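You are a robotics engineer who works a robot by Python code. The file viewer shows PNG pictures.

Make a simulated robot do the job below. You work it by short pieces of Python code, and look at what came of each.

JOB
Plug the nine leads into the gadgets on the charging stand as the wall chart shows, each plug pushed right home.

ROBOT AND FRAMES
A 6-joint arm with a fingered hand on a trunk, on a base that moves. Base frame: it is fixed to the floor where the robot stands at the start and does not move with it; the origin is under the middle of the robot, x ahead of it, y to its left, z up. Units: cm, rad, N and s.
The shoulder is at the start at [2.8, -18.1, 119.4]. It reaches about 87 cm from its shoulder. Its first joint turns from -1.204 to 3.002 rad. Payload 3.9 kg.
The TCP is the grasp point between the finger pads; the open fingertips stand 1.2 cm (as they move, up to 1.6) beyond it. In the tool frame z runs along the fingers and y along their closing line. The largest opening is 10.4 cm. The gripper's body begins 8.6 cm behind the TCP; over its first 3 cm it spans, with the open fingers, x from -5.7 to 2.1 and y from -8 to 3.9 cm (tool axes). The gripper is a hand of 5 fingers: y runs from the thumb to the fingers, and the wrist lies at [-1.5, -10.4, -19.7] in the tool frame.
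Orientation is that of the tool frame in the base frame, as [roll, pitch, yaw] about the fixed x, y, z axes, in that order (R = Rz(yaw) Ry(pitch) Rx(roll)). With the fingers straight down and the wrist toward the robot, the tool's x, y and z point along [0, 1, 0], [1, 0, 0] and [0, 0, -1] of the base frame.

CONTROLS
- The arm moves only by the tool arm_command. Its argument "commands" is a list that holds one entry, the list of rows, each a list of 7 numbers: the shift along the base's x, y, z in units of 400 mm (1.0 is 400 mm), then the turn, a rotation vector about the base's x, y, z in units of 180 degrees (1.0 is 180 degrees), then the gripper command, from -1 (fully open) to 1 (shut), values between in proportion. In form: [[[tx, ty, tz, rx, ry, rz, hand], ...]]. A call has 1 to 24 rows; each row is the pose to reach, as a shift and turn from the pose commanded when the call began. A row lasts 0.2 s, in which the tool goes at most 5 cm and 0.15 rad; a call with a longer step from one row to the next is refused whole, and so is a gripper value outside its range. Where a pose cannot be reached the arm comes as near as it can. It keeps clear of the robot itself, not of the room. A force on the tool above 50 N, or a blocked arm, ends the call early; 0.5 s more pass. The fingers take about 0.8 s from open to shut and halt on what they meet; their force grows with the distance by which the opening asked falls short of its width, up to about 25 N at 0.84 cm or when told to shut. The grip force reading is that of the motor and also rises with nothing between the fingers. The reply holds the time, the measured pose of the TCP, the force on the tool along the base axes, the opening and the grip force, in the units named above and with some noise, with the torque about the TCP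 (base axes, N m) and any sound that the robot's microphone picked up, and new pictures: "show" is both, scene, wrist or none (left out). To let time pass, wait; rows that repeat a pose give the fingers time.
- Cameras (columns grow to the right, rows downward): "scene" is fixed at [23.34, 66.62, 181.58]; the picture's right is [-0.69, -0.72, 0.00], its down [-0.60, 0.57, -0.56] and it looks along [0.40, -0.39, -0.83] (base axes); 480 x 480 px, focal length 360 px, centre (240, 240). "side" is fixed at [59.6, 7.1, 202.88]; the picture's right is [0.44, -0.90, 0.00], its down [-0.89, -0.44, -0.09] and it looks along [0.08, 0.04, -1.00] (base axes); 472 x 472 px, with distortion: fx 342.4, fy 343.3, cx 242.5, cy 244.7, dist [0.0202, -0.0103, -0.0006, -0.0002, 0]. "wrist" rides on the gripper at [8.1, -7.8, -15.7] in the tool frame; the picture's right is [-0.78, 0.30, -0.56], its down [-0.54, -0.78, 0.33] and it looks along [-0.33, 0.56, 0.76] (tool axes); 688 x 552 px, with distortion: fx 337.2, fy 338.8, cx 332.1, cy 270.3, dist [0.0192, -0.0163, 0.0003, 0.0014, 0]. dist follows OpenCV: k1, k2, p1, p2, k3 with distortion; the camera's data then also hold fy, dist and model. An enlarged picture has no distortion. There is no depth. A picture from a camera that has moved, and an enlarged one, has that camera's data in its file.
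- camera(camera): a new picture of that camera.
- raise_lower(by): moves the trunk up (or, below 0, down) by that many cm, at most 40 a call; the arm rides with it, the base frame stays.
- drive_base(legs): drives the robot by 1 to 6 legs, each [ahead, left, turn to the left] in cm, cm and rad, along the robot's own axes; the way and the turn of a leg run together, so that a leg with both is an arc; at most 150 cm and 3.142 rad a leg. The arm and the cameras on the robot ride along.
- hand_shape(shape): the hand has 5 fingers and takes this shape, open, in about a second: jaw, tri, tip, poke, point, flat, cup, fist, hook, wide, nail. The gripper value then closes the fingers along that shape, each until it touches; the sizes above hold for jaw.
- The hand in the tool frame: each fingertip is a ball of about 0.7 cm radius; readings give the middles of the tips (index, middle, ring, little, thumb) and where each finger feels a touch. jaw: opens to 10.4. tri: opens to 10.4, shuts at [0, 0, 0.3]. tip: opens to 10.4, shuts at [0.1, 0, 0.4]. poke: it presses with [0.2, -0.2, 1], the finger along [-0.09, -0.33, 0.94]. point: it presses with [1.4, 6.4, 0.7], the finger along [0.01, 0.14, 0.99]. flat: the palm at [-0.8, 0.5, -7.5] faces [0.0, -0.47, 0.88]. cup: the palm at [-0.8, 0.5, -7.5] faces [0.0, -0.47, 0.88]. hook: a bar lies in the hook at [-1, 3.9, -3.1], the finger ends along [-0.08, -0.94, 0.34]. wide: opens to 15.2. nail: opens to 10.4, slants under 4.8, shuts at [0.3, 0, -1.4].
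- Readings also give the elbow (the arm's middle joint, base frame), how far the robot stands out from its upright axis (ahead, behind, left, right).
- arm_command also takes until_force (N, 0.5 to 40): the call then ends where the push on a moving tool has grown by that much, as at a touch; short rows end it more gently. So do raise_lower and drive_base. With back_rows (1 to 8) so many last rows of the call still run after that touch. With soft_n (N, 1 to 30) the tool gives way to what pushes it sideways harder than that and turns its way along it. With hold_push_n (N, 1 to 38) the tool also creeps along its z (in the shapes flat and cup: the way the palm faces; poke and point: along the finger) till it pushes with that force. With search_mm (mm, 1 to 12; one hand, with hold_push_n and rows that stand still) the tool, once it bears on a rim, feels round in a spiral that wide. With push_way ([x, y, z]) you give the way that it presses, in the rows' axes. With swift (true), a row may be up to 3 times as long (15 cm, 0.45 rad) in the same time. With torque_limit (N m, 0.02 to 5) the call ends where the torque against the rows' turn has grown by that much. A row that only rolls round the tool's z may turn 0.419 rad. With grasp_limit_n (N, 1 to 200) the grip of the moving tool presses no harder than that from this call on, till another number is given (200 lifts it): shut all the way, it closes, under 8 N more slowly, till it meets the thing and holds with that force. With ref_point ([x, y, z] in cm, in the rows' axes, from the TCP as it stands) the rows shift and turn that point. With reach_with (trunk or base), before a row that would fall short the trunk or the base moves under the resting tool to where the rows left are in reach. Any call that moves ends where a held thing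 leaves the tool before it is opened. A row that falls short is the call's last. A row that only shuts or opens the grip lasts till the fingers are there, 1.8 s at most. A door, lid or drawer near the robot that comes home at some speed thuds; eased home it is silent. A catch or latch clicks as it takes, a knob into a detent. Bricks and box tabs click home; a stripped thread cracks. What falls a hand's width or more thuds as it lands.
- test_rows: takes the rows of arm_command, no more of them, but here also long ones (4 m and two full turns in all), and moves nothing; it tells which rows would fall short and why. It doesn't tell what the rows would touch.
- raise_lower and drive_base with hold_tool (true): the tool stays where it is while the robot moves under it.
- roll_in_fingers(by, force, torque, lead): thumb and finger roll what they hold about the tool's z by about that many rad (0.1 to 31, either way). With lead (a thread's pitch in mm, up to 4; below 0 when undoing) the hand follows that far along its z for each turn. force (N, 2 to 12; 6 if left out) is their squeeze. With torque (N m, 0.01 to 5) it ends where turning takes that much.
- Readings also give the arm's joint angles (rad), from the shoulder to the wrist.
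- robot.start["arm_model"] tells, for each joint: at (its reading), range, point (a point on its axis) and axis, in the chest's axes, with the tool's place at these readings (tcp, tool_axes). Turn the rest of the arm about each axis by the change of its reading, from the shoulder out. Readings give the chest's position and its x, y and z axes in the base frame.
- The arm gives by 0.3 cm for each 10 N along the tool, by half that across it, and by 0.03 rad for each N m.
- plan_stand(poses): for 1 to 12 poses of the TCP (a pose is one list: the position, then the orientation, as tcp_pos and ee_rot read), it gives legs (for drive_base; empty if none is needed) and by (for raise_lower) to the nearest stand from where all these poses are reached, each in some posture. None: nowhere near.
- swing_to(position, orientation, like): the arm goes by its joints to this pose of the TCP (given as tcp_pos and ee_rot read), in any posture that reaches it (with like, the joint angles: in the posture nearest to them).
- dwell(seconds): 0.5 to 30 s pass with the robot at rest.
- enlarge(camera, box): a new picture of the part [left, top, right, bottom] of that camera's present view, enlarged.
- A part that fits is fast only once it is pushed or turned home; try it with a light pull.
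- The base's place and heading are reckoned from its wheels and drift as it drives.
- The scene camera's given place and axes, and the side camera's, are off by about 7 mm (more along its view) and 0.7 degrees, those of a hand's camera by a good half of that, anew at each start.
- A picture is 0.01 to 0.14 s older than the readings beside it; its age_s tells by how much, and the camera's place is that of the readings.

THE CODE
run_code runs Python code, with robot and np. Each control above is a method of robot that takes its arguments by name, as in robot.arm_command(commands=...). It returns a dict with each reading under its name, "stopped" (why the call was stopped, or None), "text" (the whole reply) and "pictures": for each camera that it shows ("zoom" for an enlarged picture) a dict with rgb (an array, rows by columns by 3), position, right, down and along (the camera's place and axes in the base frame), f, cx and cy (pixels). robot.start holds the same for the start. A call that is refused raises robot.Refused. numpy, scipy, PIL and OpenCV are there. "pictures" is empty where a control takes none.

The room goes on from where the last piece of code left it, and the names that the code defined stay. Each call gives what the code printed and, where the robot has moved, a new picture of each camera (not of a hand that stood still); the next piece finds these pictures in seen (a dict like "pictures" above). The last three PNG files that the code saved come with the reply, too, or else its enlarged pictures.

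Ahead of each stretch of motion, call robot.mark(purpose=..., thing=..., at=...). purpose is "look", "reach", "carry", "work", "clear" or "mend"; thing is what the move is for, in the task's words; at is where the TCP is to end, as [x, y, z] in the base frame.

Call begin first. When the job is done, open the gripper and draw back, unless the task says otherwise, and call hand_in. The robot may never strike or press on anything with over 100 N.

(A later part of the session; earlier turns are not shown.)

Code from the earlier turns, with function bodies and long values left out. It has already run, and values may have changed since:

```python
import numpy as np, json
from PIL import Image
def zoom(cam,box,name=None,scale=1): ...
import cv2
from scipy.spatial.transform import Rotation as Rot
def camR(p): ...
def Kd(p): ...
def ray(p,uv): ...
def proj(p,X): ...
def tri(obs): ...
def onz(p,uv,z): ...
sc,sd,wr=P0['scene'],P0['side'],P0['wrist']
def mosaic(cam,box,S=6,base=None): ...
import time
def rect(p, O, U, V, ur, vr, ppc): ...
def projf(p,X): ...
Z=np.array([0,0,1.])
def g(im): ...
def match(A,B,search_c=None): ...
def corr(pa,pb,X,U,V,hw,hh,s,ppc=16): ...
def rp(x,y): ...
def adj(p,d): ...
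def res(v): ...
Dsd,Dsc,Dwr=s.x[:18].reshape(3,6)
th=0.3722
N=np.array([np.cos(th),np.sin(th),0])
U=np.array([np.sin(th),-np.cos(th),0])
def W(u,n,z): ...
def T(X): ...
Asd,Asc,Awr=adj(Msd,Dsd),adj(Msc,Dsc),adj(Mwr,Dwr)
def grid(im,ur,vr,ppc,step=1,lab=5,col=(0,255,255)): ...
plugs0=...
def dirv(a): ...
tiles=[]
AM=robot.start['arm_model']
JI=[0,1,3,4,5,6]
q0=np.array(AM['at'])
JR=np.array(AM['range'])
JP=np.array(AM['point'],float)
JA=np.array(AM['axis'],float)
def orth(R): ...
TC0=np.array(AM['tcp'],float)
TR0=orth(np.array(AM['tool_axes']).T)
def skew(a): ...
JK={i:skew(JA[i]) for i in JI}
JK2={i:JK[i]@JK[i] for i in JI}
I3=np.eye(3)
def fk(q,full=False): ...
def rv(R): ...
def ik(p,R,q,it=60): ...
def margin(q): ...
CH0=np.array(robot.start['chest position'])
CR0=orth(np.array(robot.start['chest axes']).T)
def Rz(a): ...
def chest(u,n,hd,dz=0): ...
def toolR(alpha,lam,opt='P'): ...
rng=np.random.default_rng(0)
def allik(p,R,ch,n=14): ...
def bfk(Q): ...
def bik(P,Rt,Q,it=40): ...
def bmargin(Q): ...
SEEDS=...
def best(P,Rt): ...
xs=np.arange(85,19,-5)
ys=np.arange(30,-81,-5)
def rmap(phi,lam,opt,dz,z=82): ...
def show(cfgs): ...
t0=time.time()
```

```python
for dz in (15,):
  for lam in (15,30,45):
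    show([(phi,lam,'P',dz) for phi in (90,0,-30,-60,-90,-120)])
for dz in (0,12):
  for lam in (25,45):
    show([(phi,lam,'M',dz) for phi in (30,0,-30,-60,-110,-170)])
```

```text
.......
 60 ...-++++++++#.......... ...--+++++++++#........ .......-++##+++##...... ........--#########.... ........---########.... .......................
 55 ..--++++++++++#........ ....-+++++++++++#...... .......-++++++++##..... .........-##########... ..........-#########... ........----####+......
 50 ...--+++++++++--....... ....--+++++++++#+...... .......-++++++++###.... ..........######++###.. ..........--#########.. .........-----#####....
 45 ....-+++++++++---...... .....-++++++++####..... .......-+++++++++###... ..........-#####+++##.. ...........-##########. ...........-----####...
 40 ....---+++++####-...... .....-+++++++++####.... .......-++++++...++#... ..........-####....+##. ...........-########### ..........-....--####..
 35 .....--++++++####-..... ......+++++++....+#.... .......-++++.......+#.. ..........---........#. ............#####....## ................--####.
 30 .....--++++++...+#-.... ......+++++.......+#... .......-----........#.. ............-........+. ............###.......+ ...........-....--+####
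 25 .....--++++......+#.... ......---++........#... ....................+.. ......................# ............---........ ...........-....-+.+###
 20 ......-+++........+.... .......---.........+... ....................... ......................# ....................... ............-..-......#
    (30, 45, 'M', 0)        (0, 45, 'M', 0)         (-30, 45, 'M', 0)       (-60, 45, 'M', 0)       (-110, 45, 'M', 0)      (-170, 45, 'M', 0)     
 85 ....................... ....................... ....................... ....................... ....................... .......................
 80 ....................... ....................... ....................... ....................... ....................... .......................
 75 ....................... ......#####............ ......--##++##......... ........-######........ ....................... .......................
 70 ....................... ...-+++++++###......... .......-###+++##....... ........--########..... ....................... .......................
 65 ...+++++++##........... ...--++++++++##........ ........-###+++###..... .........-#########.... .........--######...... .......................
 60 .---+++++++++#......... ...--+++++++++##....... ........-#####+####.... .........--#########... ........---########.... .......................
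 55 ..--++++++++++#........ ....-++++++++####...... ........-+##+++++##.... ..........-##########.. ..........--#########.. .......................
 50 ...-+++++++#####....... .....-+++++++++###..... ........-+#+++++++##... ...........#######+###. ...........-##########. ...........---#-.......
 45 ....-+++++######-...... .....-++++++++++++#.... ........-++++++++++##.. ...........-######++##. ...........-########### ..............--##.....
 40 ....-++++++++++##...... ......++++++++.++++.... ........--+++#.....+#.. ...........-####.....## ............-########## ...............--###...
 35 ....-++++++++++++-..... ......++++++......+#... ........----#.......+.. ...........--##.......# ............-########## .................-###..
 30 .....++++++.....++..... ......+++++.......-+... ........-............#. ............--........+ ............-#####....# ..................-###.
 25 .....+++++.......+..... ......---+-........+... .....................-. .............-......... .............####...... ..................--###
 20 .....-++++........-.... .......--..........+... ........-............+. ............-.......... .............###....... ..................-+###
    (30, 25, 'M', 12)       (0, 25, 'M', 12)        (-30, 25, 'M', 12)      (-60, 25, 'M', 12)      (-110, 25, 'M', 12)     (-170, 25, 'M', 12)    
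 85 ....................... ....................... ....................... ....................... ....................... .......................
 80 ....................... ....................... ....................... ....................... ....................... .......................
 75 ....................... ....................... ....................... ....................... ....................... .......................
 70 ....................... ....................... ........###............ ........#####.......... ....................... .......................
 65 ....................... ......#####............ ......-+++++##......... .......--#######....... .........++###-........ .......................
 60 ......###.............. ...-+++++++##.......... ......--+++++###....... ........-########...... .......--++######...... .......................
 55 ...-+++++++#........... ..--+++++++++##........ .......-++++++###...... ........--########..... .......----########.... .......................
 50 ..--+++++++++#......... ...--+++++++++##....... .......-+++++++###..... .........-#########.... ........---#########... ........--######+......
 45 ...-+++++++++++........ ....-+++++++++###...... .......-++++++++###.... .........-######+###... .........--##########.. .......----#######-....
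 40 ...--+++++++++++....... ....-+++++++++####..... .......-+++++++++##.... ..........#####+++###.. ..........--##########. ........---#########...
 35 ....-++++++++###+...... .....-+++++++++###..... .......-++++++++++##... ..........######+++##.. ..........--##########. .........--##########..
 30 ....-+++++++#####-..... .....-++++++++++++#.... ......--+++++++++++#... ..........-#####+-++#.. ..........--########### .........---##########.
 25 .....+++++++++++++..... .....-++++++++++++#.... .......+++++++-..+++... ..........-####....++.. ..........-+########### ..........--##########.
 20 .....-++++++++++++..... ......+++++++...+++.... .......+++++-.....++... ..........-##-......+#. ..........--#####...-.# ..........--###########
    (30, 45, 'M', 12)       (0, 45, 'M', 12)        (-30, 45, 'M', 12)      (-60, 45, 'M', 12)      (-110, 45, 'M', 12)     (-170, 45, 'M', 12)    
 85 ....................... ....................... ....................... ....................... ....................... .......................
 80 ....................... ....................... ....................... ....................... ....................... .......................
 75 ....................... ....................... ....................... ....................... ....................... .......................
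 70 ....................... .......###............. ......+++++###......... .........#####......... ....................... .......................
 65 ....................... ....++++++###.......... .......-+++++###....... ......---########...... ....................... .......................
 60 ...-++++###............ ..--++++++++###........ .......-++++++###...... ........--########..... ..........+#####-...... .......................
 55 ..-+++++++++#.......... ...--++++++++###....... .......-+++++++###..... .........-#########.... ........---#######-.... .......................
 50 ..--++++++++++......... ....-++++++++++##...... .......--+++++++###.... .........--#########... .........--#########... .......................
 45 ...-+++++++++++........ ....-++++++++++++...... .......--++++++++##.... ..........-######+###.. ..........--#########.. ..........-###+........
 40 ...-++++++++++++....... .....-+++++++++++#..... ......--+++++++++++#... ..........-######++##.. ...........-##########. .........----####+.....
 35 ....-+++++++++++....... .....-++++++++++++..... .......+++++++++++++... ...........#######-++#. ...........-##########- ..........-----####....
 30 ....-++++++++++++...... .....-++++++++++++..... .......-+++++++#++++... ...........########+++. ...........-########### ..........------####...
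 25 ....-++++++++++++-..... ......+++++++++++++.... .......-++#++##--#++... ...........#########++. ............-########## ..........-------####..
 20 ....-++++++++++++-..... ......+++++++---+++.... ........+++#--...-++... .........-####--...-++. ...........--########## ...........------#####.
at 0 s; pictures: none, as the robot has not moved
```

```python
xs=np.arange(75,19,-5)
for dz in (15,):
  for lam in (15,30):
    show([(phi,lam,'P',dz) for phi in (0,-30,-60,-90,-120,-150)])
show([(phi,30,'P',0) for phi in (0,-30,-60,-90,-120,-150)])
show([(phi,30,'P',-10) for phi in (0,-30,-60,-90,-120,-150)])
```

```text
(0, 15, 'P', 15)        (-30, 15, 'P', 15)      (-60, 15, 'P', 15)      (-90, 15, 'P', 15)      (-120, 15, 'P', 15)     (-150, 15, 'P', 15)    
 75 ....................... ....................... ....................... ....................... ....................... .......................
 70 ....................... ....................... ....................... ....................... ....................... .......................
 65 ....................... ....................... ....................... ....................... ....................... .......................
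 60 ........++++####....... ....................... ....................... ....................... ....................... .......................
 55 .......--+++######..... .........++++###....... ....................... ....................... ....................... .......................
 50 ........-+++#######.... .......--+++######..... .........+--+#-........ ....................... ....................... .......................
 45 ........--++########... ........--++#######.... .......-----#####-..... .........---........... ....................... ......-#+++#...........
 40 .........-++#########.. .........-++#########.. .........------####.... ......-.........-...... ..............-........ ....---------+.........
 35 .........-++##########. .........-++#########.. ..........------####... ................--..... ...............-....... .....-----------.......
 30 ..........++##########. ..........++##########. ..........-------####.. .................-#.... ................-...... ......-....-----+......
 25 ..........++########### ..........-+########### ...........------#####. ................---#... ................---.... ..........--------.....
 20 ..........++#########+# ..........-+########### ...........------#####. ...............--+++#.. ...............---+.... .........----+++++.....
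    (0, 30, 'P', 15)        (-30, 30, 'P', 15)      (-60, 30, 'P', 15)      (-90, 30, 'P', 15)      (-120, 30, 'P', 15)     (-150, 30, 'P', 15)    
 75 ....................... ....................... ....................... ....................... ....................... .......................
 70 ....................... ....................... ....................... ....................... ....................... .......................
 65 .........++++#+........ ....................... ....................... ....................... ....................... .......................
 60 .......--+++#####-..... ...........++++........ ....................... ....................... ....................... .......................
 55 ........-+++#######.... ........-+++++###+..... ....................... ....................... ....................... .......................
 50 ........-+++########... ........--++++#####.... ..........++++++....... ....................... ....................... .......................
 45 .........-++#########.. .........-+++#######-.. .......-------+###+.... ...........---......... ....................... .......................
 40 .........-++#########.. ..........-++########.. ........-----#######... .........-..--.--...... .........-..-.......... .......#----...........
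 35 .........-++##########. ..........-++#########. .........---#########.. ....................... ...............-....... .....--......-.........
 30 ..........++##########. ..........-++########## ..........--##########. ...................-... ....................... ...............-.......
 25 ..........++########### ...........++########## ..........--##########. ....................-.. ..................-.... ................-......
 20 ..........++#####-....# ...........++######-### ..........--####----### .................----.. .................--.... ................--.....
    (0, 30, 'P', 0)         (-30, 30, 'P', 0)       (-60, 30, 'P', 0)       (-90, 30, 'P', 0)       (-120, 30, 'P', 0)      (-150, 30, 'P', 0)     
 75 ....................... ....................... ....................... ....................... ....................... .......................
 70 .......--+++####-...... ....................... ....................... ....................... ....................... .......................
 65 .......--+++#######.... .........+++++##+...... ....................... ....................... ....................... .......................
 60 ........-+++########... ........--++#######.... ............-+......... ....................... ....................... .......................
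 55 .........-++#########.. .........-++########-.. ..........----###+..... ....................... ....................... .......................
 50 .........-++##########. ..........--#########-. .............---####... ....................... ....................... .......................
 45 ..........++########### ..........--##########. ...............---###.. .................-..... ....................... .......................
 40 ..........-+########### ...........+########### .................--###. ..................-#... ....................... ...-...................
 35 ..........--####......# ...........--########## ..................-#### ...................-#.. ....................... .......................
 30 ............###........ ...........--####+....+ .................-++### ....................-#. ....................... .......................
 25 ............---........ .............###....... ............-....+++++# ...................--#. ....................... .......................
 20 ............--......... .............--+....... ............-..-+...... ................++-+++# ...............---..... ..............--.......
    (0, 30, 'P', -10)       (-30, 30, 'P', -10)     (-60, 30, 'P', -10)     (-90, 30, 'P', -10)     (-120, 30, 'P', -10)    (-150, 30, 'P', -10)   
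 75 .........+++###+....... ....................... ....................... ....................... ....................... .......................
 70 .......--+++######..... ...........++++........ ....................... ....................... ....................... .......................
 65 ........-+++########... ........---#######..... ....................... ....................... ....................... .......................
 60 .........-++#########.. .........--#########... ............---#+...... ....................... ....................... .......................
 55 .........-++##########. ..........--#########.. ...............--##.... ....................... ....................... .......................
 50 ..........+-########### ..........------######. .................-##+.. ....................... ....................... .......................
 45 ..........--######..### ...........-------##### ..................-###. ....................... ....................... .......................
 40 ............##++......# ...........---..-++#### ...................-### ....................-.. ....................... .......................
 35 ............---........ ............--..+.....+ ...................--## .....................#. ....................... .......................
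 30 ....................... .............-.+....... .................-+..+# .....................-- ....................-.. .......................
 25 ....................... .............-......... ....................... .....................-# .................+++... ................++-....
 20 ....................... ....................... ....................... ......................+ ...............+.-..... .............++++++-...
at 0 s; pictures: none, as the robot has not moved
```

```python
robot.mark(purpose='reach',thing='first plug (hand takes the nail pinch)',at=[45.8,-37.2,106.4])
r=robot.hand_shape(shape='nail'); print(r['text'])
zoom('side',[345,355,425,455],'a.png',2)
zoom('scene',[400,90,480,170],'b.png',2)
```

```text
clock: 0.9
tcp_pos: [45.85, -37.19, 106.39]
ee_rot: [-3.141, 0.0, 1.573]
ft_force: [-0.7, 0.8, -0.6]
moment: [-0.03, 0.02, -0.04]
gripper_width: 10.31
finger_force: 0.2
shape: nail
fingertips: [[0.15, 5.85, 0.33], [-0.94, -0.26, -4.28], [-2.42, -0.73, -5.3], [-3.71, -0.84, -5.52], [0.03, -5.93, 0.2]]
joint angles: [0.539, 1.021, 0.0, 2.211, 1.019, -1.744, 0.543]
elbow: [13.31, -46.33, 105.43]
trunk travel left (down, up): [-30.0, 15.7]
robot x, y, heading: [0.14, -0.12, -0.003]
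stands out: [52.5, 28.4, 28.4, 54.8]
chest position: [-1.07, -0.31, 119.67]
chest axes: [[0.9977, 0.0002, -0.0671], [0.0, 1.0, 0.0036], [0.0671, -0.0036, 0.9977]]
at 1 s; pictures: scene, wrist, side, a.png, b.png
```

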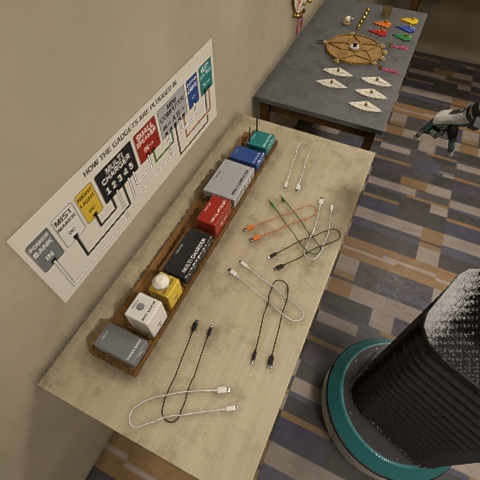

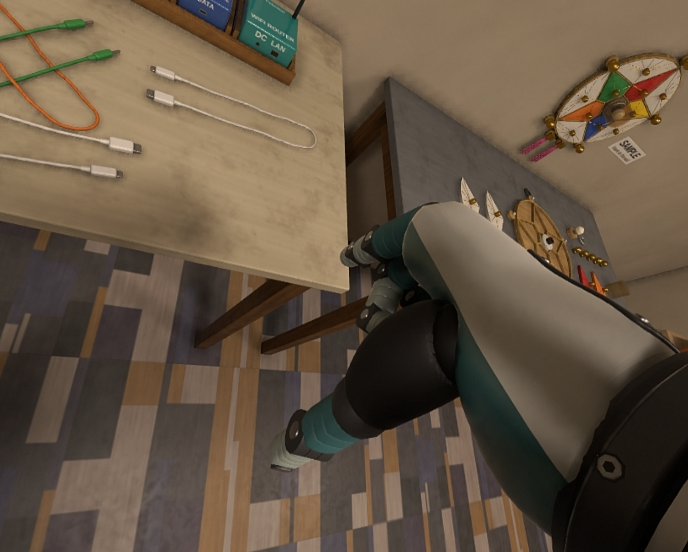

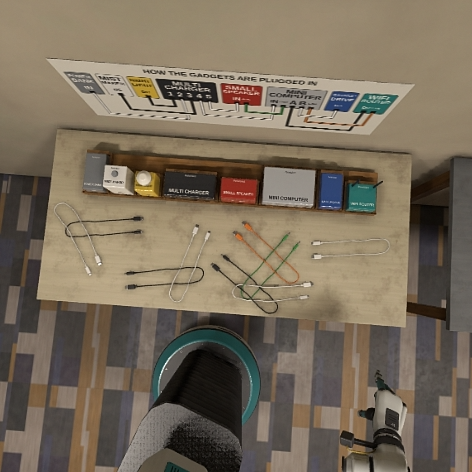

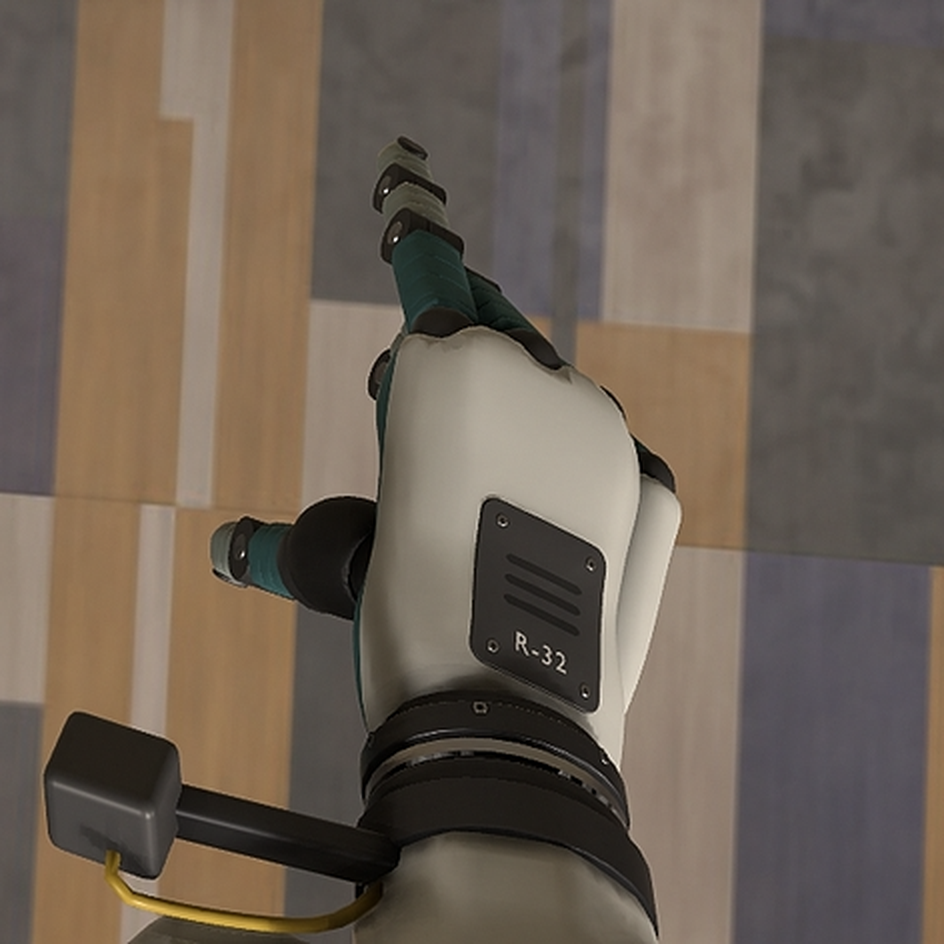

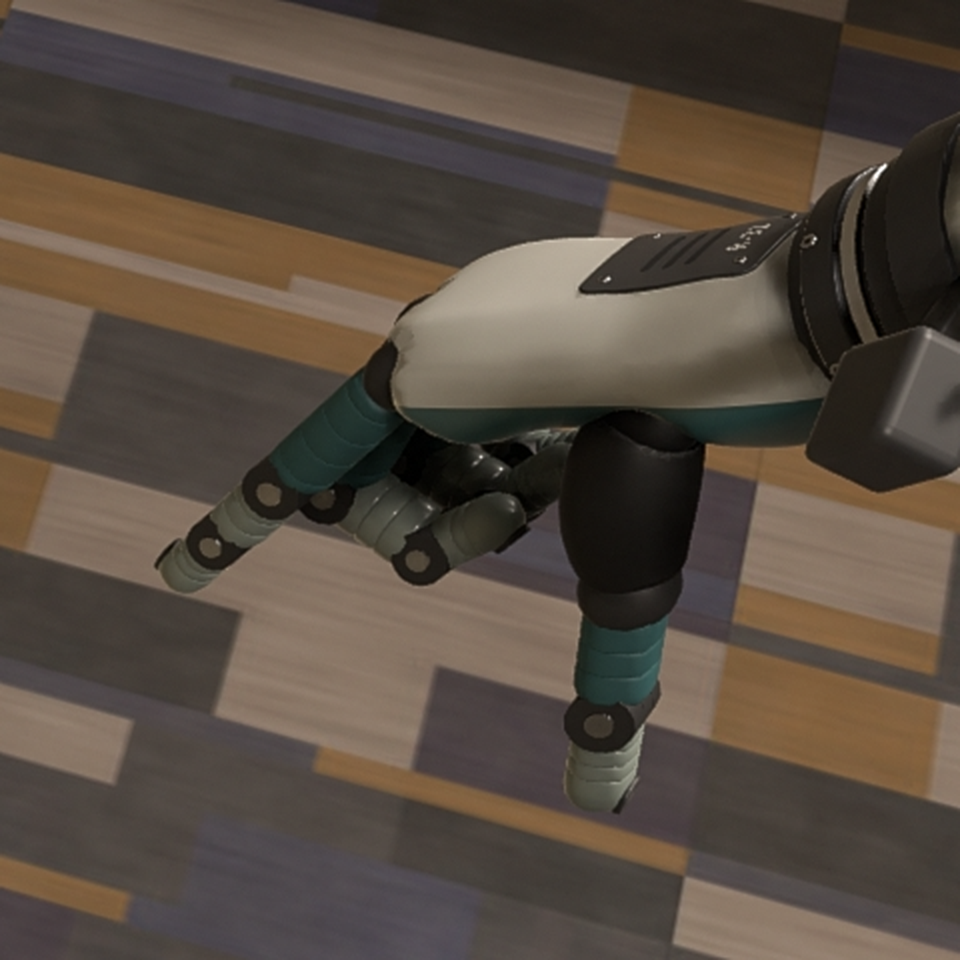

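```python
asc,asd=adj(sc,Dsc),adj(sd,Dsd)
for a,b in [((425,325.8),(174.4,385.2)),((469.6,269.6),(233.7,411.3)),((425,325.8),(155.7,388.3)),((354,393),(191,334)),((354,393),(198,330))]:
    print(tri([(asc,a),(asd,b)]))
for v in [(174.4,385.2),(233.7,411.3),(155.7,388.3),(240.5,423)]: print([onz(asd,v,z) for z in (80,90,100)])
zoom('scene',[200,280,400,480],'a.png',2)
zoom('scene',[320,240,480,400],'b.png',2)
for ps in ([W(50,81,84.3),W(31,81,84.3),W(40,68,81)],):
    poses=[list(p)+list(Rot.from_matrix(toolR(0,20)).as_euler('xyz')) for p in ps]
    print(robot.plan_stand(poses=poses)['text'])
```

```text
(array([17.746, 10.821, 94.405]), [2.51, 2.51])
(array([19.052, -8.584, 98.28 ]), [3.51, 3.51])
(array([ 17.846,  15.133, 101.496]), [1.96, 1.96])
(array([18.656, 16.158, 33.473]), [4.17, 4.17])
(array([19.33 , 14.024, 26.482]), [5.26, 5.26])
[array([14.956, 12.271, 80.   ]), array([18.627, 11.869, 90.   ]), array([ 22.298,  11.467, 100.   ])]
[array([16.044, -9.91 , 80.   ]), array([19.626, -8.494, 90.   ]), array([ 23.208,  -7.078, 100.   ])]
[array([11.263, 17.614, 80.   ]), array([15.237, 16.774, 90.   ]), array([ 19.21 ,  15.934, 100.   ])]
[array([ 13.613, -13.664,  80.   ]), array([ 17.394, -11.94 ,  90.   ]), array([ 21.175, -10.217, 100.   ])]
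legs: [[22.5, 7.5, 0.0], [0.0, 0.0, 0.262]]
by: -10.0
at 1 s; pictures: scene, wrist, side, a.png, b.png
```

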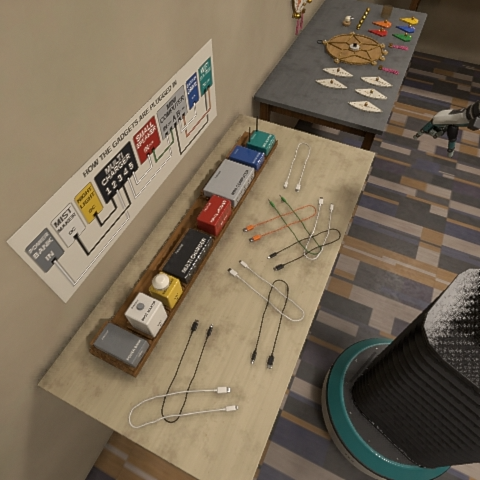

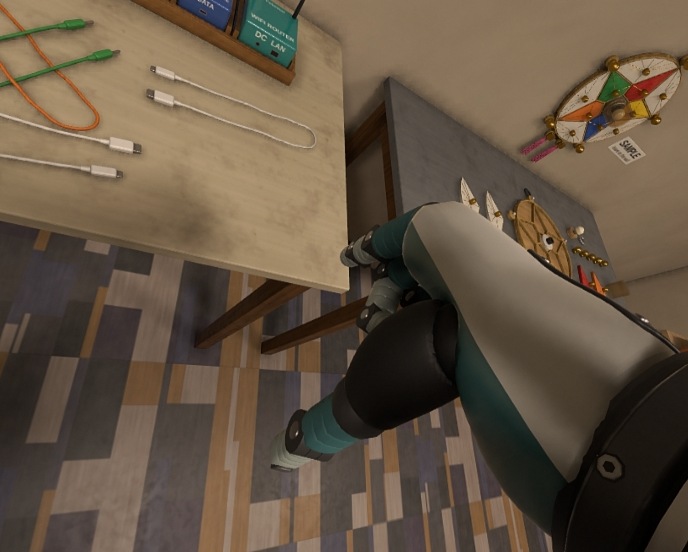

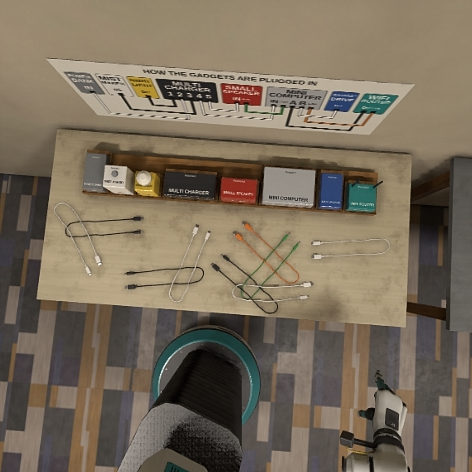

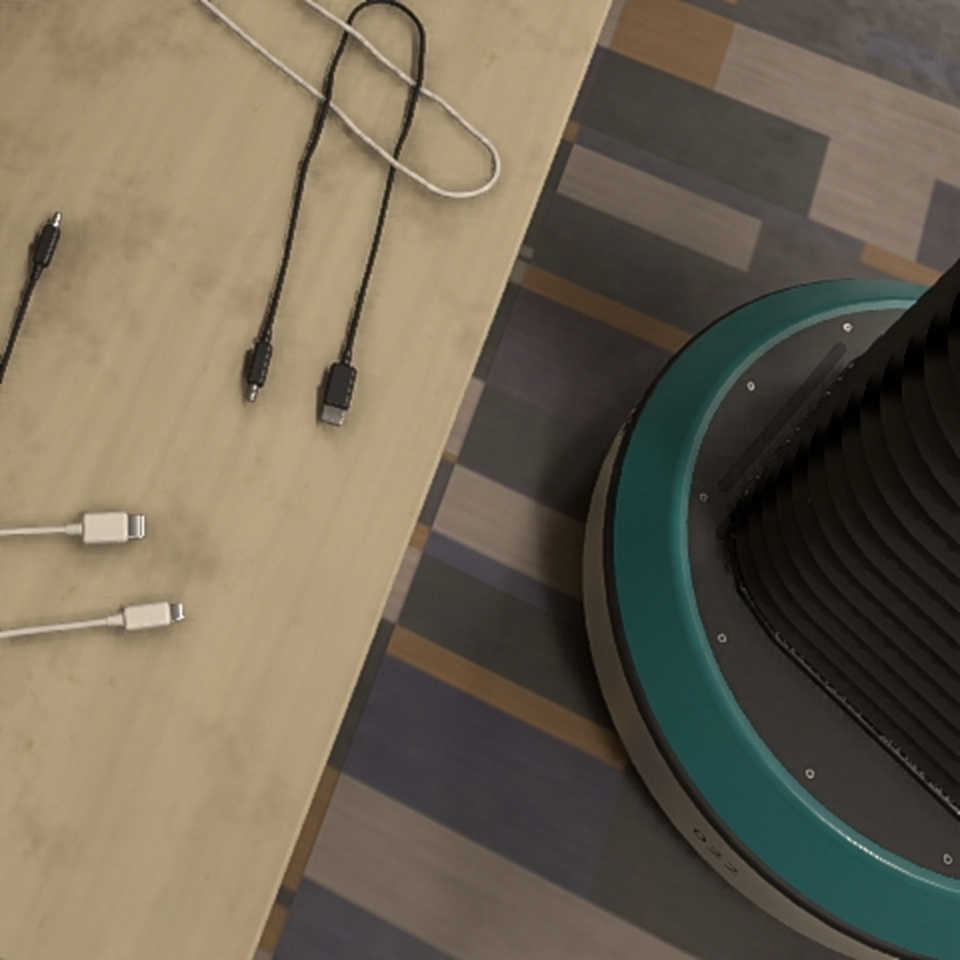

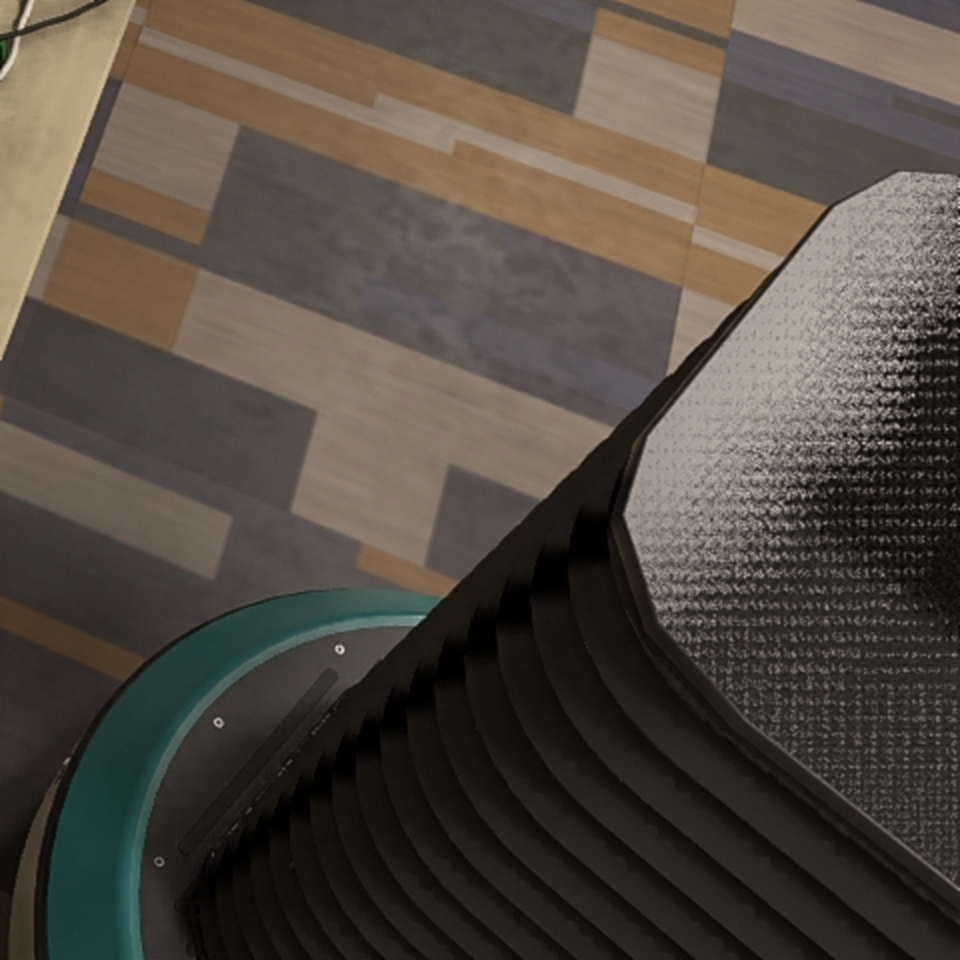

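```python
SU={'PB':-38.7,'MIST':-29.2,'NIGHT':-20.1,'C1':-12.0,'C2':-8.9,'C3':-5.8,'C4':-2.7,'C5':0.35,'SIN':9.55,'AUX':12.65,'PIN':21.85,'OUT':24.95,'PA':28.05,'PBB':31.15,'PLAN':34.2,'DATA':42.65,'RDC':51.65,'RLAN':54.75}
tasks=[('W4C','DATA'),('W4A','PBB'),('O2','RLAN'),('O1','PLAN'),('B3A','PA'),('B3D','RDC'),('G2','OUT'),('G1','AUX'),('W3C','PIN'),('W3A','C4'),('W2C','SIN'),('W2A','C5'),('B2A','C3'),('B2D','MIST'),('W1A','C2'),('W1C','PB'),('B1A','C1'),('B1D','NIGHT')]
def evalstands(stands,task,opt,lam,wrap=0):
    u,n,a=plugs0[task[0]]; a+=wrap; us=SU[task[1]]
    chs=[chest(*s) for s in stands]; C=np.array([c[0] for c in chs]); RC=np.array([c[1] for c in chs])
    bestm=np.full(len(stands),-1.)
    for seed in SEEDS[[0,1,2,5,6]]:
        Q=np.tile(seed,(len(stands),1)); m=np.full(len(stands),9.)
        for k,t in enumerate(np.linspace(0,1,7)):
            p=W(us+(u-us)*t,82.3+(n-82.3)*t,(83.4 if k==0 else 80 if k==6 else 86)); R=toolR(a*t,lam,opt)
            Pl=np.einsum('nji,nj->ni',RC,p-C); Rl=RC.transpose(0,2,1)@R
            Qn,e=bik(Pl,Rl,Q,25 if k==0 else 10)
            mm=np.where(e<3e-3,np.minimum(np.minimum(bmargin(Qn),np.abs(Qn[:,5])-.15),Qn[:,3]-.35),-1)
            if k>0: mm=np.where(np.sign(Qn[:,5])!=np.sign(Q[:,5]),-1,mm)
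            Q=Qn; m=np.minimum(m,mm)
        m=np.where(Q[:,5]>0,np.where(m>0,m+10,m),m)
        bestm=np.where((bestm>.12)&(bestm<5),bestm,np.where((m>.12)|(bestm<0),m,bestm))
    return bestm
ubs=np.arange(-70,31,5); hds=np.radians([-30,-15,0,15,30,45,60])
def chart(task,opt,lam,dz,wrap=0):
    st=[(ub,18.5,hd,dz) for hd in hds for ub in ubs]
    m=evalstands(st,task,opt,lam,wrap).reshape(len(hds),len(ubs))
    return [''.join('.' if v<0 else ('+' if v>10.12 else ',' if v>5 else '#' if v>.12 else '-') for v in r) for r in m]
def charts(cf,dz):
    cs=[chart(c[0],c[1],c[2],dz,*c[3:]) for c in cf]
    print('    '+' '.join(('%s>%s %s%d'%(c[0][0],c[0][1],c[1],c[2])).ljust(len(ubs)) for c in cf))
    for i,h in enumerate(hds): print('%3d '%round(np.degrees(h))+' '.join(c[i] for c in cs))
print('ub -70..30')
for dz in (-8,):
    charts([(t,'P',20) for t in tasks[:6]],dz)
    charts([(t,'P',20) for t in tasks[6:8]+tasks[10:14]],dz)
    charts([(t,'M',40) for t in tasks[8:10]+tasks[14:18]],dz)
    charts([(t,'M',40) for t in tasks[6:8]+tasks[10:12]]+[(t,'P',15,360) for t in tasks[14:16]],dz)
```

```text
ub -70..30
    W4C>DATA P20          W4A>PBB P20           O2>RLAN P20           O1>PLAN P20           B3A>PA P20            B3D>RDC P20          
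-30 ..................... ..................... ..................... ..................... ..................... .....................
-15 .............###--... ...........###-...... ..................... ...........#-........ ..........-.......... .....................
  0 ...........########-. ..........#######-... .............#....... .........#####-.,.... ........###-......... ............-........
 15 ..................### ...................#- .............##-..... ...........#####-.,,. ............-........ .............-.......
 30 ..................... ..................... ..................... ...............+...-. ..................... .....................
 45 ..................... ..................... ..................... ..................... ..................... .....................
 60 ..................... ..................... ..................... ..................... ..................... .....................
    G2>OUT P20            G1>AUX P20            W2C>SIN P20           W2A>C5 P20            B2A>C3 P20            B2D>MIST P20         
-30 ...........,,........ ..........,.......... ..................... ......,.............. ..................... .....................
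-15 .........####,,...... ........+#+,,........ .....,##+,........... ....###+,............ ...#--............... ##-..................
  0 .......####---....... .......###----....... ....####-#-,......... ..#######-,.......... ..................... .....-...............
 15 ......###-........... ......##--........... ...##,............... .###-.......-........ ..................... .....................
 30 ..................... ..................... ..................... ..................... ..................... .....................
 45 ..................... ..................... ..................... ..................... ..................... .....................
 60 ..................... ..................... ..................... ..................... ..................... .....................
    W3C>PIN M40           W3A>C4 M40            W1A>C2 M40            W1C>PB M40            B1A>C1 M40            B1D>NIGHT M40        
-30 ..................... ........#+,.......... ..................... ..................... ..................... .....................
-15 ...........####...... ......#####+,........ ..................... ..................... ..................... ..#..................
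  0 ...............-..... .............#....... ..................... -.................... ...##-............... .####................
 15 ..................... ..................... ..................... ..................... .....##-............. ....###..............
 30 ..................... ..................... ..................... ..................... ..........--......... ........#-...........
 45 ..................... ...................-. ..................... ..................... .............##-..... ...........##---.....
 60 ..................... ..................... ..................... ..................... ................#.... ..............###-...
    G2>OUT M40            G1>AUX M40            W2C>SIN M40           W2A>C5 M40            W1A>C2 P15            W1C>PB P15           
-30 .............-,+,.... ...........#,+,...... ...........,......... ..........,.......... ..................... .....................
-15 ...........#####+,... .........#####++,.... ........###++,....... ......-###++,........ ..................... .....................
  0 ..........########,.. ........#########,... .......######+,...... .....#######+,....... ..................... .....................
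 15 ................###-. ...............####.. ...........###+...... .........+####,...... ..................... .....................
 30 ...................-# .................-### ..............+#-.... .............###-.... .............-....... .....................
 45 ..................... ....................# .................##-. ...............####-- ..................... .....................
 60 ..................... ..................... ....................# ..................### ..................... .....................
at 1 s; pictures: none, as the robot has not moved
```

```python
for dz in (0,5):
    print(dz)
    charts([(t,'P',20) for t in tasks[:6]],dz)
    charts([(t,'P',20) for t in tasks[6:8]+tasks[10:14]],dz)
    charts([(t,'M',40) for t in tasks[8:10]+tasks[14:18]],dz)
```

```text
0
    W4C>DATA P20          W4A>PBB P20           O2>RLAN P20           O1>PLAN P20           B3A>PA P20            B3D>RDC P20          
-30 ..................... ..................... ..................... ..................... ..................... .....................
-15 ..............###-... ............##--..... ..................... ............-..,..... ..................... .....................
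  0 ...........-#######-. ...........######-... ..............-...... ..........#####-,,... .........###......... .....................
 15 .................#### .................###- .............###-.... .........########,+,. ...........##..,..... ............##-......
 30 ....................# ....................# .................#-.. ..............#####-, .............--...... .....................
 45 ..................... ..................... ..................... .................-... ..................... .....................
 60 ..................... ..................... ..................... ..................... ..................... .....................
    G2>OUT P20            G1>AUX P20            W2C>SIN P20           W2A>C5 P20            B2A>C3 P20            B2D>MIST P20         
-30 ..................... ..................... ..................... ..................... ..................... .....................
-15 .........,+##++,..... .........+#+,,....... ......,++,........... .....+#+,............ ....-#............... ##--.................
  0 ........#######--.... ........#####--...... .....#####,,......... ...######,+,......... .....---............. ...##-...............
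 15 .......####-......... .......###--......... ....###-------....... ..####-----#-.,...... ..................... ......--.............
 30 .............,....... ..................... ........+............ .......+............. ..................... .........-...........
 45 ..................... ..................... ..................... ..................... ..................... ..........-..........
 60 ..................... ..................... ..................... ..................... ..................... .............--......
    W3C>PIN M40           W3A>C4 M40            W1A>C2 M40            W1C>PB M40            B1A>C1 M40            B1D>NIGHT M40        
-30 ..................... .........-........... ..................... ..................... ..................... .....................
-15 ............###...... .......####,-........ ..................... ..................... ..................... ...-.................
  0 .............###..... .....#,....###-...... ..................... #-................... ...##-............... ..###-...............
 15 ...............--.... ..............##..... ..................... ..................... ..######-............ ..-####-.............
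 30 ..................-.. ................--... ..................... ..................... ........-#--......... .......##--..........
 45 ...................-. ..................-#- ..................... ..................... ............###...... ..........###---.....
 60 ..................... ...................-# ..................... ..................... ...............#..... .............####....
5
    W4C>DATA P20          W4A>PBB P20           O2>RLAN P20           O1>PLAN P20           B3A>PA P20            B3D>RDC P20          
-30 ..................... ..................... ..................... ..................... ..................... .....................
-15 ...............---... .............---..... ..................... ...............,..... ..................... .....................
  0 ............#######-- ...........######--.. ..................... ...........####-,,... .........-##..,...... .....................
 15 ...........##..###### ................####- .............###-.... .........########,+,, ..........###-.,..... .............#-......
 30 ...................## ...................## ................##--. .............#######, .............##..,... ................-....
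 45 ..................... ..................... ....................# ................-#--- ...............#-.... .....................
 60 ..................... ..................... ..................... ..................... ..................... .....................
    G2>OUT P20            G1>AUX P20            W2C>SIN P20           W2A>C5 P20            B2A>C3 P20            B2D>MIST P20         
-30 ..................... ..................... ..................... ..................... ..................... .....................
-15 ..........,++++,..... ..........++,,....... .......,+,........... ......+++,........... ......-.............. .---.................
  0 .........#######,,,.. ........-#####,,,.... ......####++,........ ....######+,......... ....###-............. .####-...............
 15 .......#####--------. .......#####------... ....#########,,,..... ..##########,,,...... ......---............ .....##-.............
 30 ............,........ .......+..,-......... .......#,.....----... ......#,-..------.... .........-........... .......---...........
 45 ................,.... ..................... ..................... ..........,.......... ..........-.......... ........--#-.........
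 60 ..................... ..................... ..................... ..................... ..................... ...........---.......
    W3C>PIN M40           W3A>C4 M40            W1A>C2 M40            W1C>PB M40            B1A>C1 M40            B1D>NIGHT M40        
-30 ..................... ..................... ..................... ..................... ..................... .....................
-15 ............-##...... ........####-........ ..................... ..................... ..................... .....................
  0 ............####-.... ......########-...... ..................... #-................... ....#--.............. ..###-...............
 15 ..............###-... .............###-.... ....-................ ..--................. ...#####-............ .######-.............
 30 ................##-.. ...............###-.. ..................... ..................... .......-###--........ ......####-..........
 45 ...................-. ................-###- ..................... ..................... ...........####...... .........-####-......
 60 ..................... ..................-## ..................... ..................... ..............##..... ............####.....
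at 1 s; pictures: none, as the robot has not moved
```

```python
LOG=[]
S={'last':r}
def note(r):
    if 'tcp_pos' in r: S['last']=r
    LOG.append({k:v for k,v in r.items() if k!='pictures'}); return r
def leg_to(u,n,hd):
    x,y,h=S['last']['robot x, y, heading']
    d=Rz(-h)@(W(u,n,0)-[x,y,0]); t=th+np.radians(hd)-h
    V=np.eye(2) if abs(t)<1e-4 else np.array([[np.sin(t),-(1-np.cos(t))],[1-np.cos(t),np.sin(t)]])/t
    a=np.linalg.solve(V,d[:2]); return [float(a[0]),float(a[1]),float(t)]
WP=[]  # wrist pictures with readings
def snap(tag=''):
    r=robot.camera(camera='wrist'); p=r['pictures']['wrist']; WP.append(dict(p=p,tag=tag,rd=S['last'],stand=S.get('stand',0))); return p
p=snap('start'); 
leg=leg_to(-3,18.5,6); print(leg)
robot.mark(purpose='reach',thing='white lead at the right',at=[73.9,-2.5,106.4])
r=note(robot.drive_base(legs=[leg])); print(r['text']); S['stand']=1
print(T(r['robot x, y, heading'][:2]+[0]),T(r['tcp_pos']))
rr=robot.camera(camera='wrist'); print(rr.keys(), rr['text'])
```

```text
[17.9908312872308, 5.67070511842633, 0.4799197551196598]
clock: 3.2
tcp_pos: [74.09, -0.83, 106.46]
ee_rot: [-3.14, -0.003, 2.065]
ft_force: [0.4, -0.6, 0.4]
moment: [-0.01, -0.01, -0.01]
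gripper_width: 10.38
finger_force: 0.0
shape: nail
fingertips: [[0.1, 5.78, 0.22], [-0.86, -0.33, -4.64], [-2.52, -0.78, -5.42], [-3.65, -0.81, -6.14], [-0.07, -5.96, 0.18]]
joint angles: [0.541, 1.019, 0.0, 2.211, 1.019, -1.745, 0.543]
elbow: [49.77, -24.36, 105.58]
trunk travel left (down, up): [-30.0, 15.7]
robot x, y, heading: [16.28, 9.96, 0.491]
stands out: [52.7, 30.2, 28.4, 54.7]
chest position: [15.43, 9.26, 119.49]
chest axes: [[0.8784, 0.4731, -0.0679], [-0.474, 0.8805, 0.0034], [0.0614, 0.0293, 0.9977]]
[-3.358 18.787  0.   ] [ 27.717  68.715 106.46 ]
dict_keys(['stopped', 'text', 'taken', 'pictures']) taken
at 3 s; pictures: scene, wrist, side
```

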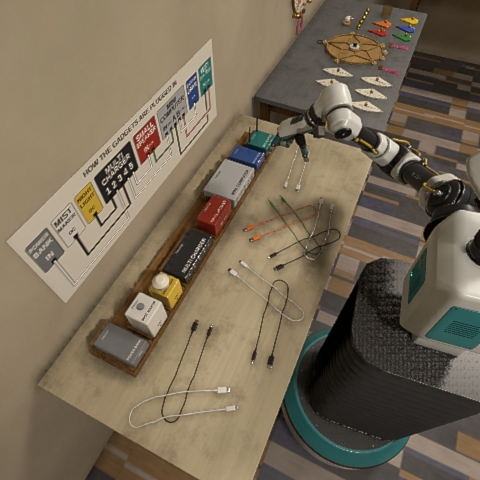

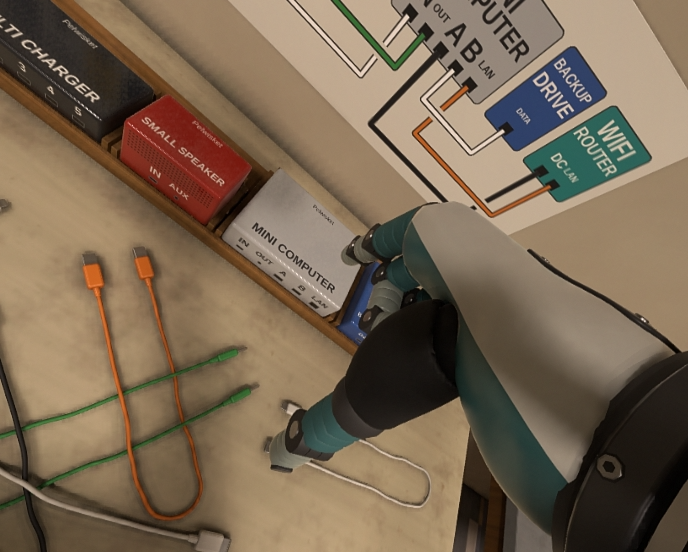

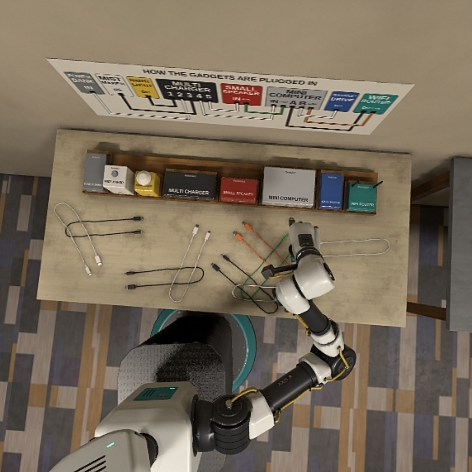

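```python
def toolpose(r): return np.array(r['tcp_pos'],float),Rot.from_euler('xyz',r['ee_rot']).as_matrix()
p0,R0=toolpose(robot.start); RTC=R0.T@camR(wr); TTC=R0.T@(wr['position']-p0); print(RTC,TTC)
pw=snap('s1'); p1,R1=toolpose(S['last']); print(R1.T@camR(pw),R1.T@(pw['position']-p1))
Mw1=mosaic('wrist',[0,0,400,460],S=3,base=pw)
Image.fromarray(Mw1['rgb']).save('m.png')
rows=[grid(rect(Mw1,W(0,82.8,0),U,Z,ur,(90,79),40),ur,(90,79),40) for ur in [(-10,17),(16,43)]]
Image.fromarray(np.vstack(rows)).save('a.png')
Image.fromarray(grid(rect(Mw1,W(0,0,80.8),U,N,(0,60),(85,50),18),(0,60),(85,50),18)).save('b.png')
```

```text
[[-0.776 -0.533 -0.336]
 [ 0.295 -0.778  0.554]
 [-0.557  0.331  0.761]] [  8.217  -7.651 -15.955]
[[-0.776 -0.534 -0.335]
 [ 0.296 -0.778  0.554]
 [-0.557  0.331  0.762]] [  8.202  -7.74  -15.653]
at 3 s; pictures: m.png, a.png, b.png
```

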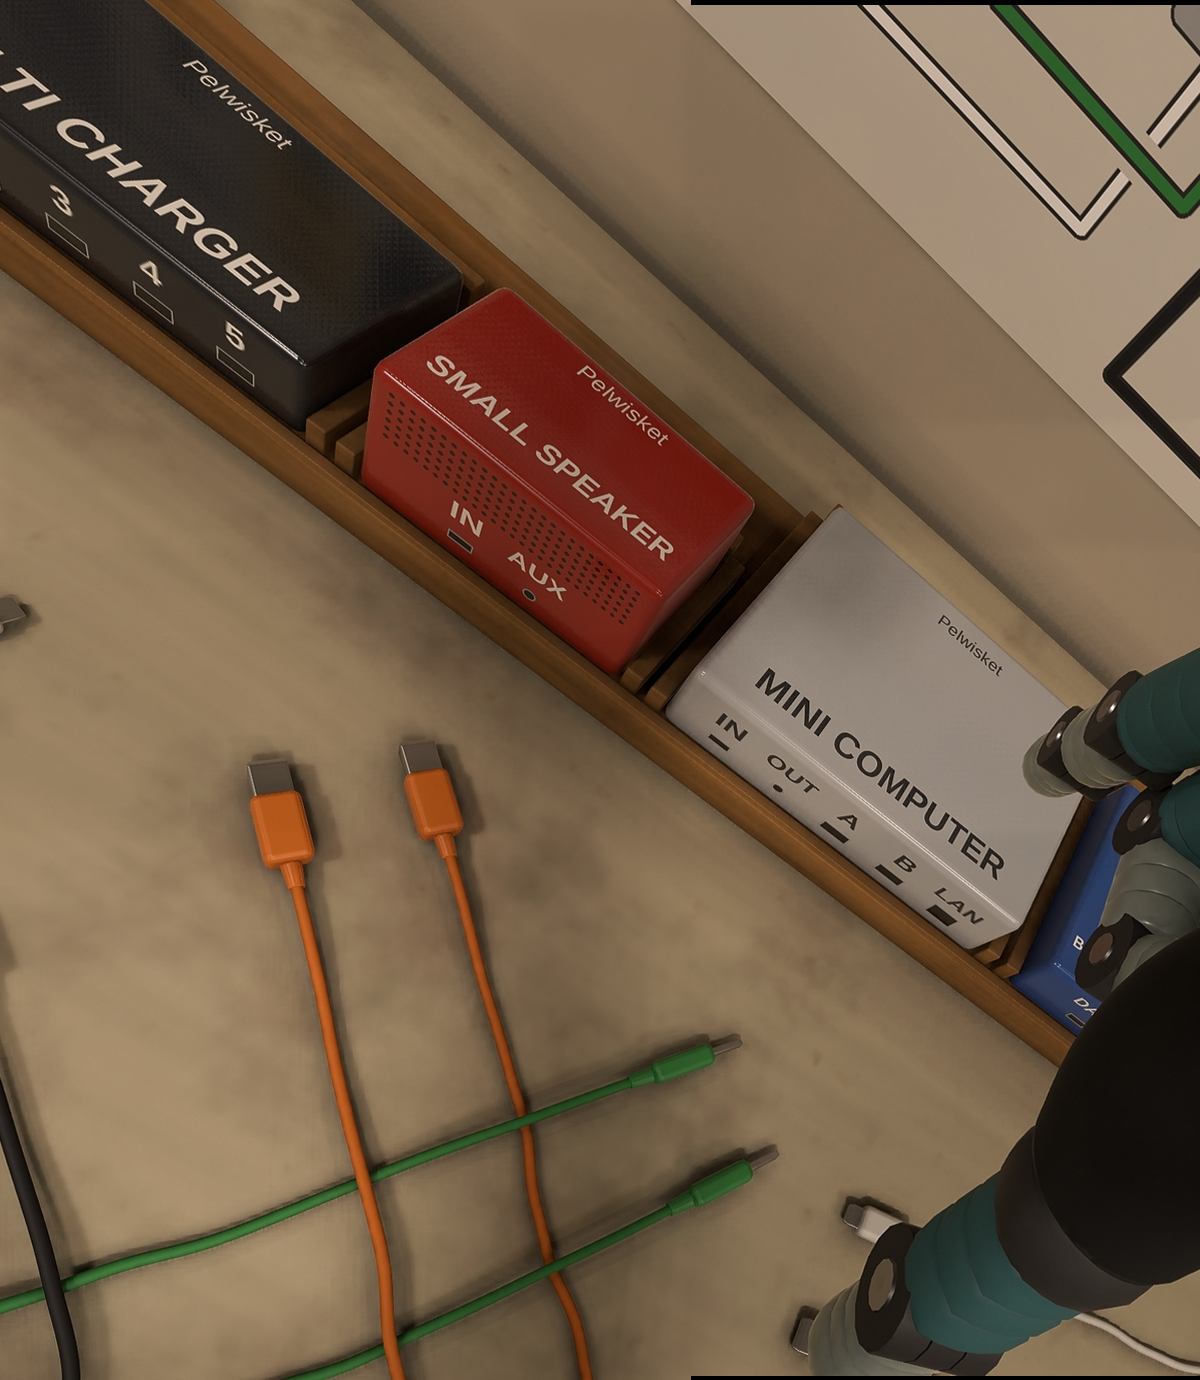

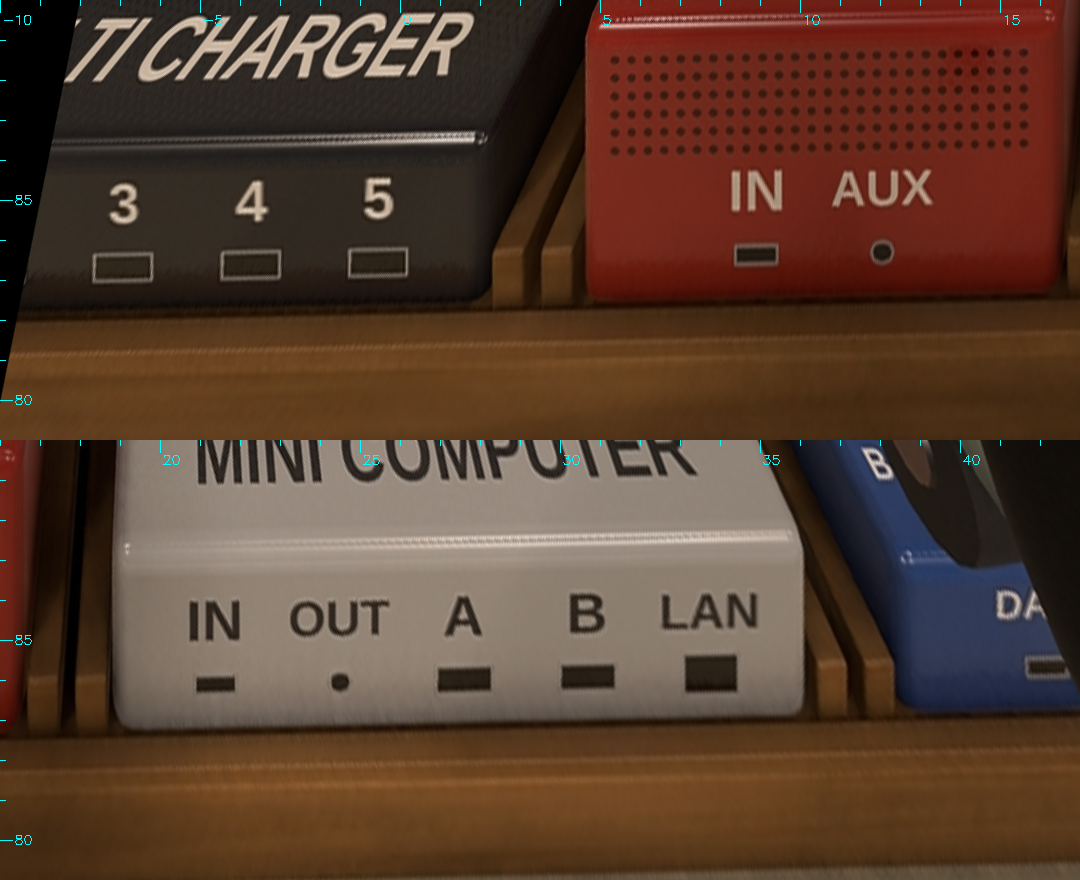

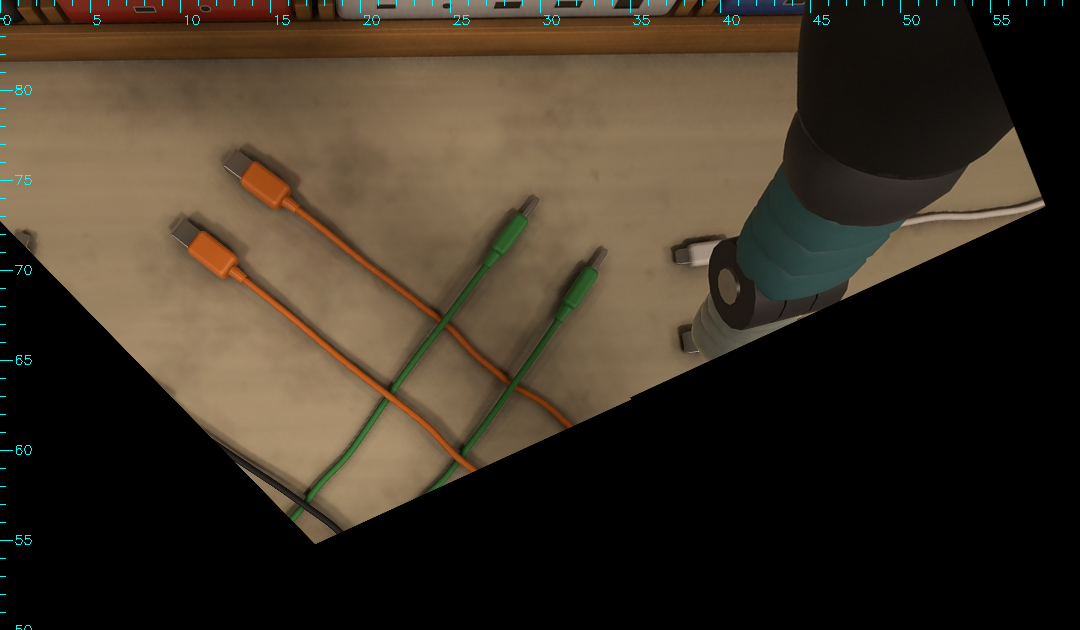

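```python
for w in WP:
    p1,R1=toolpose(w['rd']); print(w['tag'],w['p']['position'],R1.T@(w['p']['position']-p1),rv(RTC.T@R1.T@camR(w['p'])))
print(seen['wrist']['position'],Mw1['position'])
for i in range(3):
    p=robot.camera(camera='wrist')['pictures']['wrist']; print(p['position'],p['along'],p['age_s'])
r=S['last']; q=np.array(r['joint angles']); c=np.array(r['chest position']); Rc=orth(np.array(r['chest axes']).T)
p,R=fk(q); print(c+Rc@p, r['tcp_pos'])
for l in LOG: print(l['tcp_pos'])
```

```text
start [ 38.2  -29.01 122.36] [  8.197  -7.641 -15.965] [-0.    -0.001  0.001]
s1 [ 63.43   2.69 122.15] [  8.202  -7.74  -15.653] [ 0.001 -0.001 -0.001]
[ 63.43   2.69 122.15] [ 63.43   2.69 122.15]
[ 63.43   2.69 122.15] [ 0.645 -0.031 -0.764] 0.022
[ 63.43   2.69 122.15] [ 0.645 -0.031 -0.764] 0.022
[ 63.43   2.69 122.15] [ 0.645 -0.031 -0.764] 0.022
[ 73.911  -0.502 106.68 ] [74.09, -0.83, 106.46]
[74.09, -0.83, 106.46]
at 3 s; pictures: none, as the robot has not moved
```

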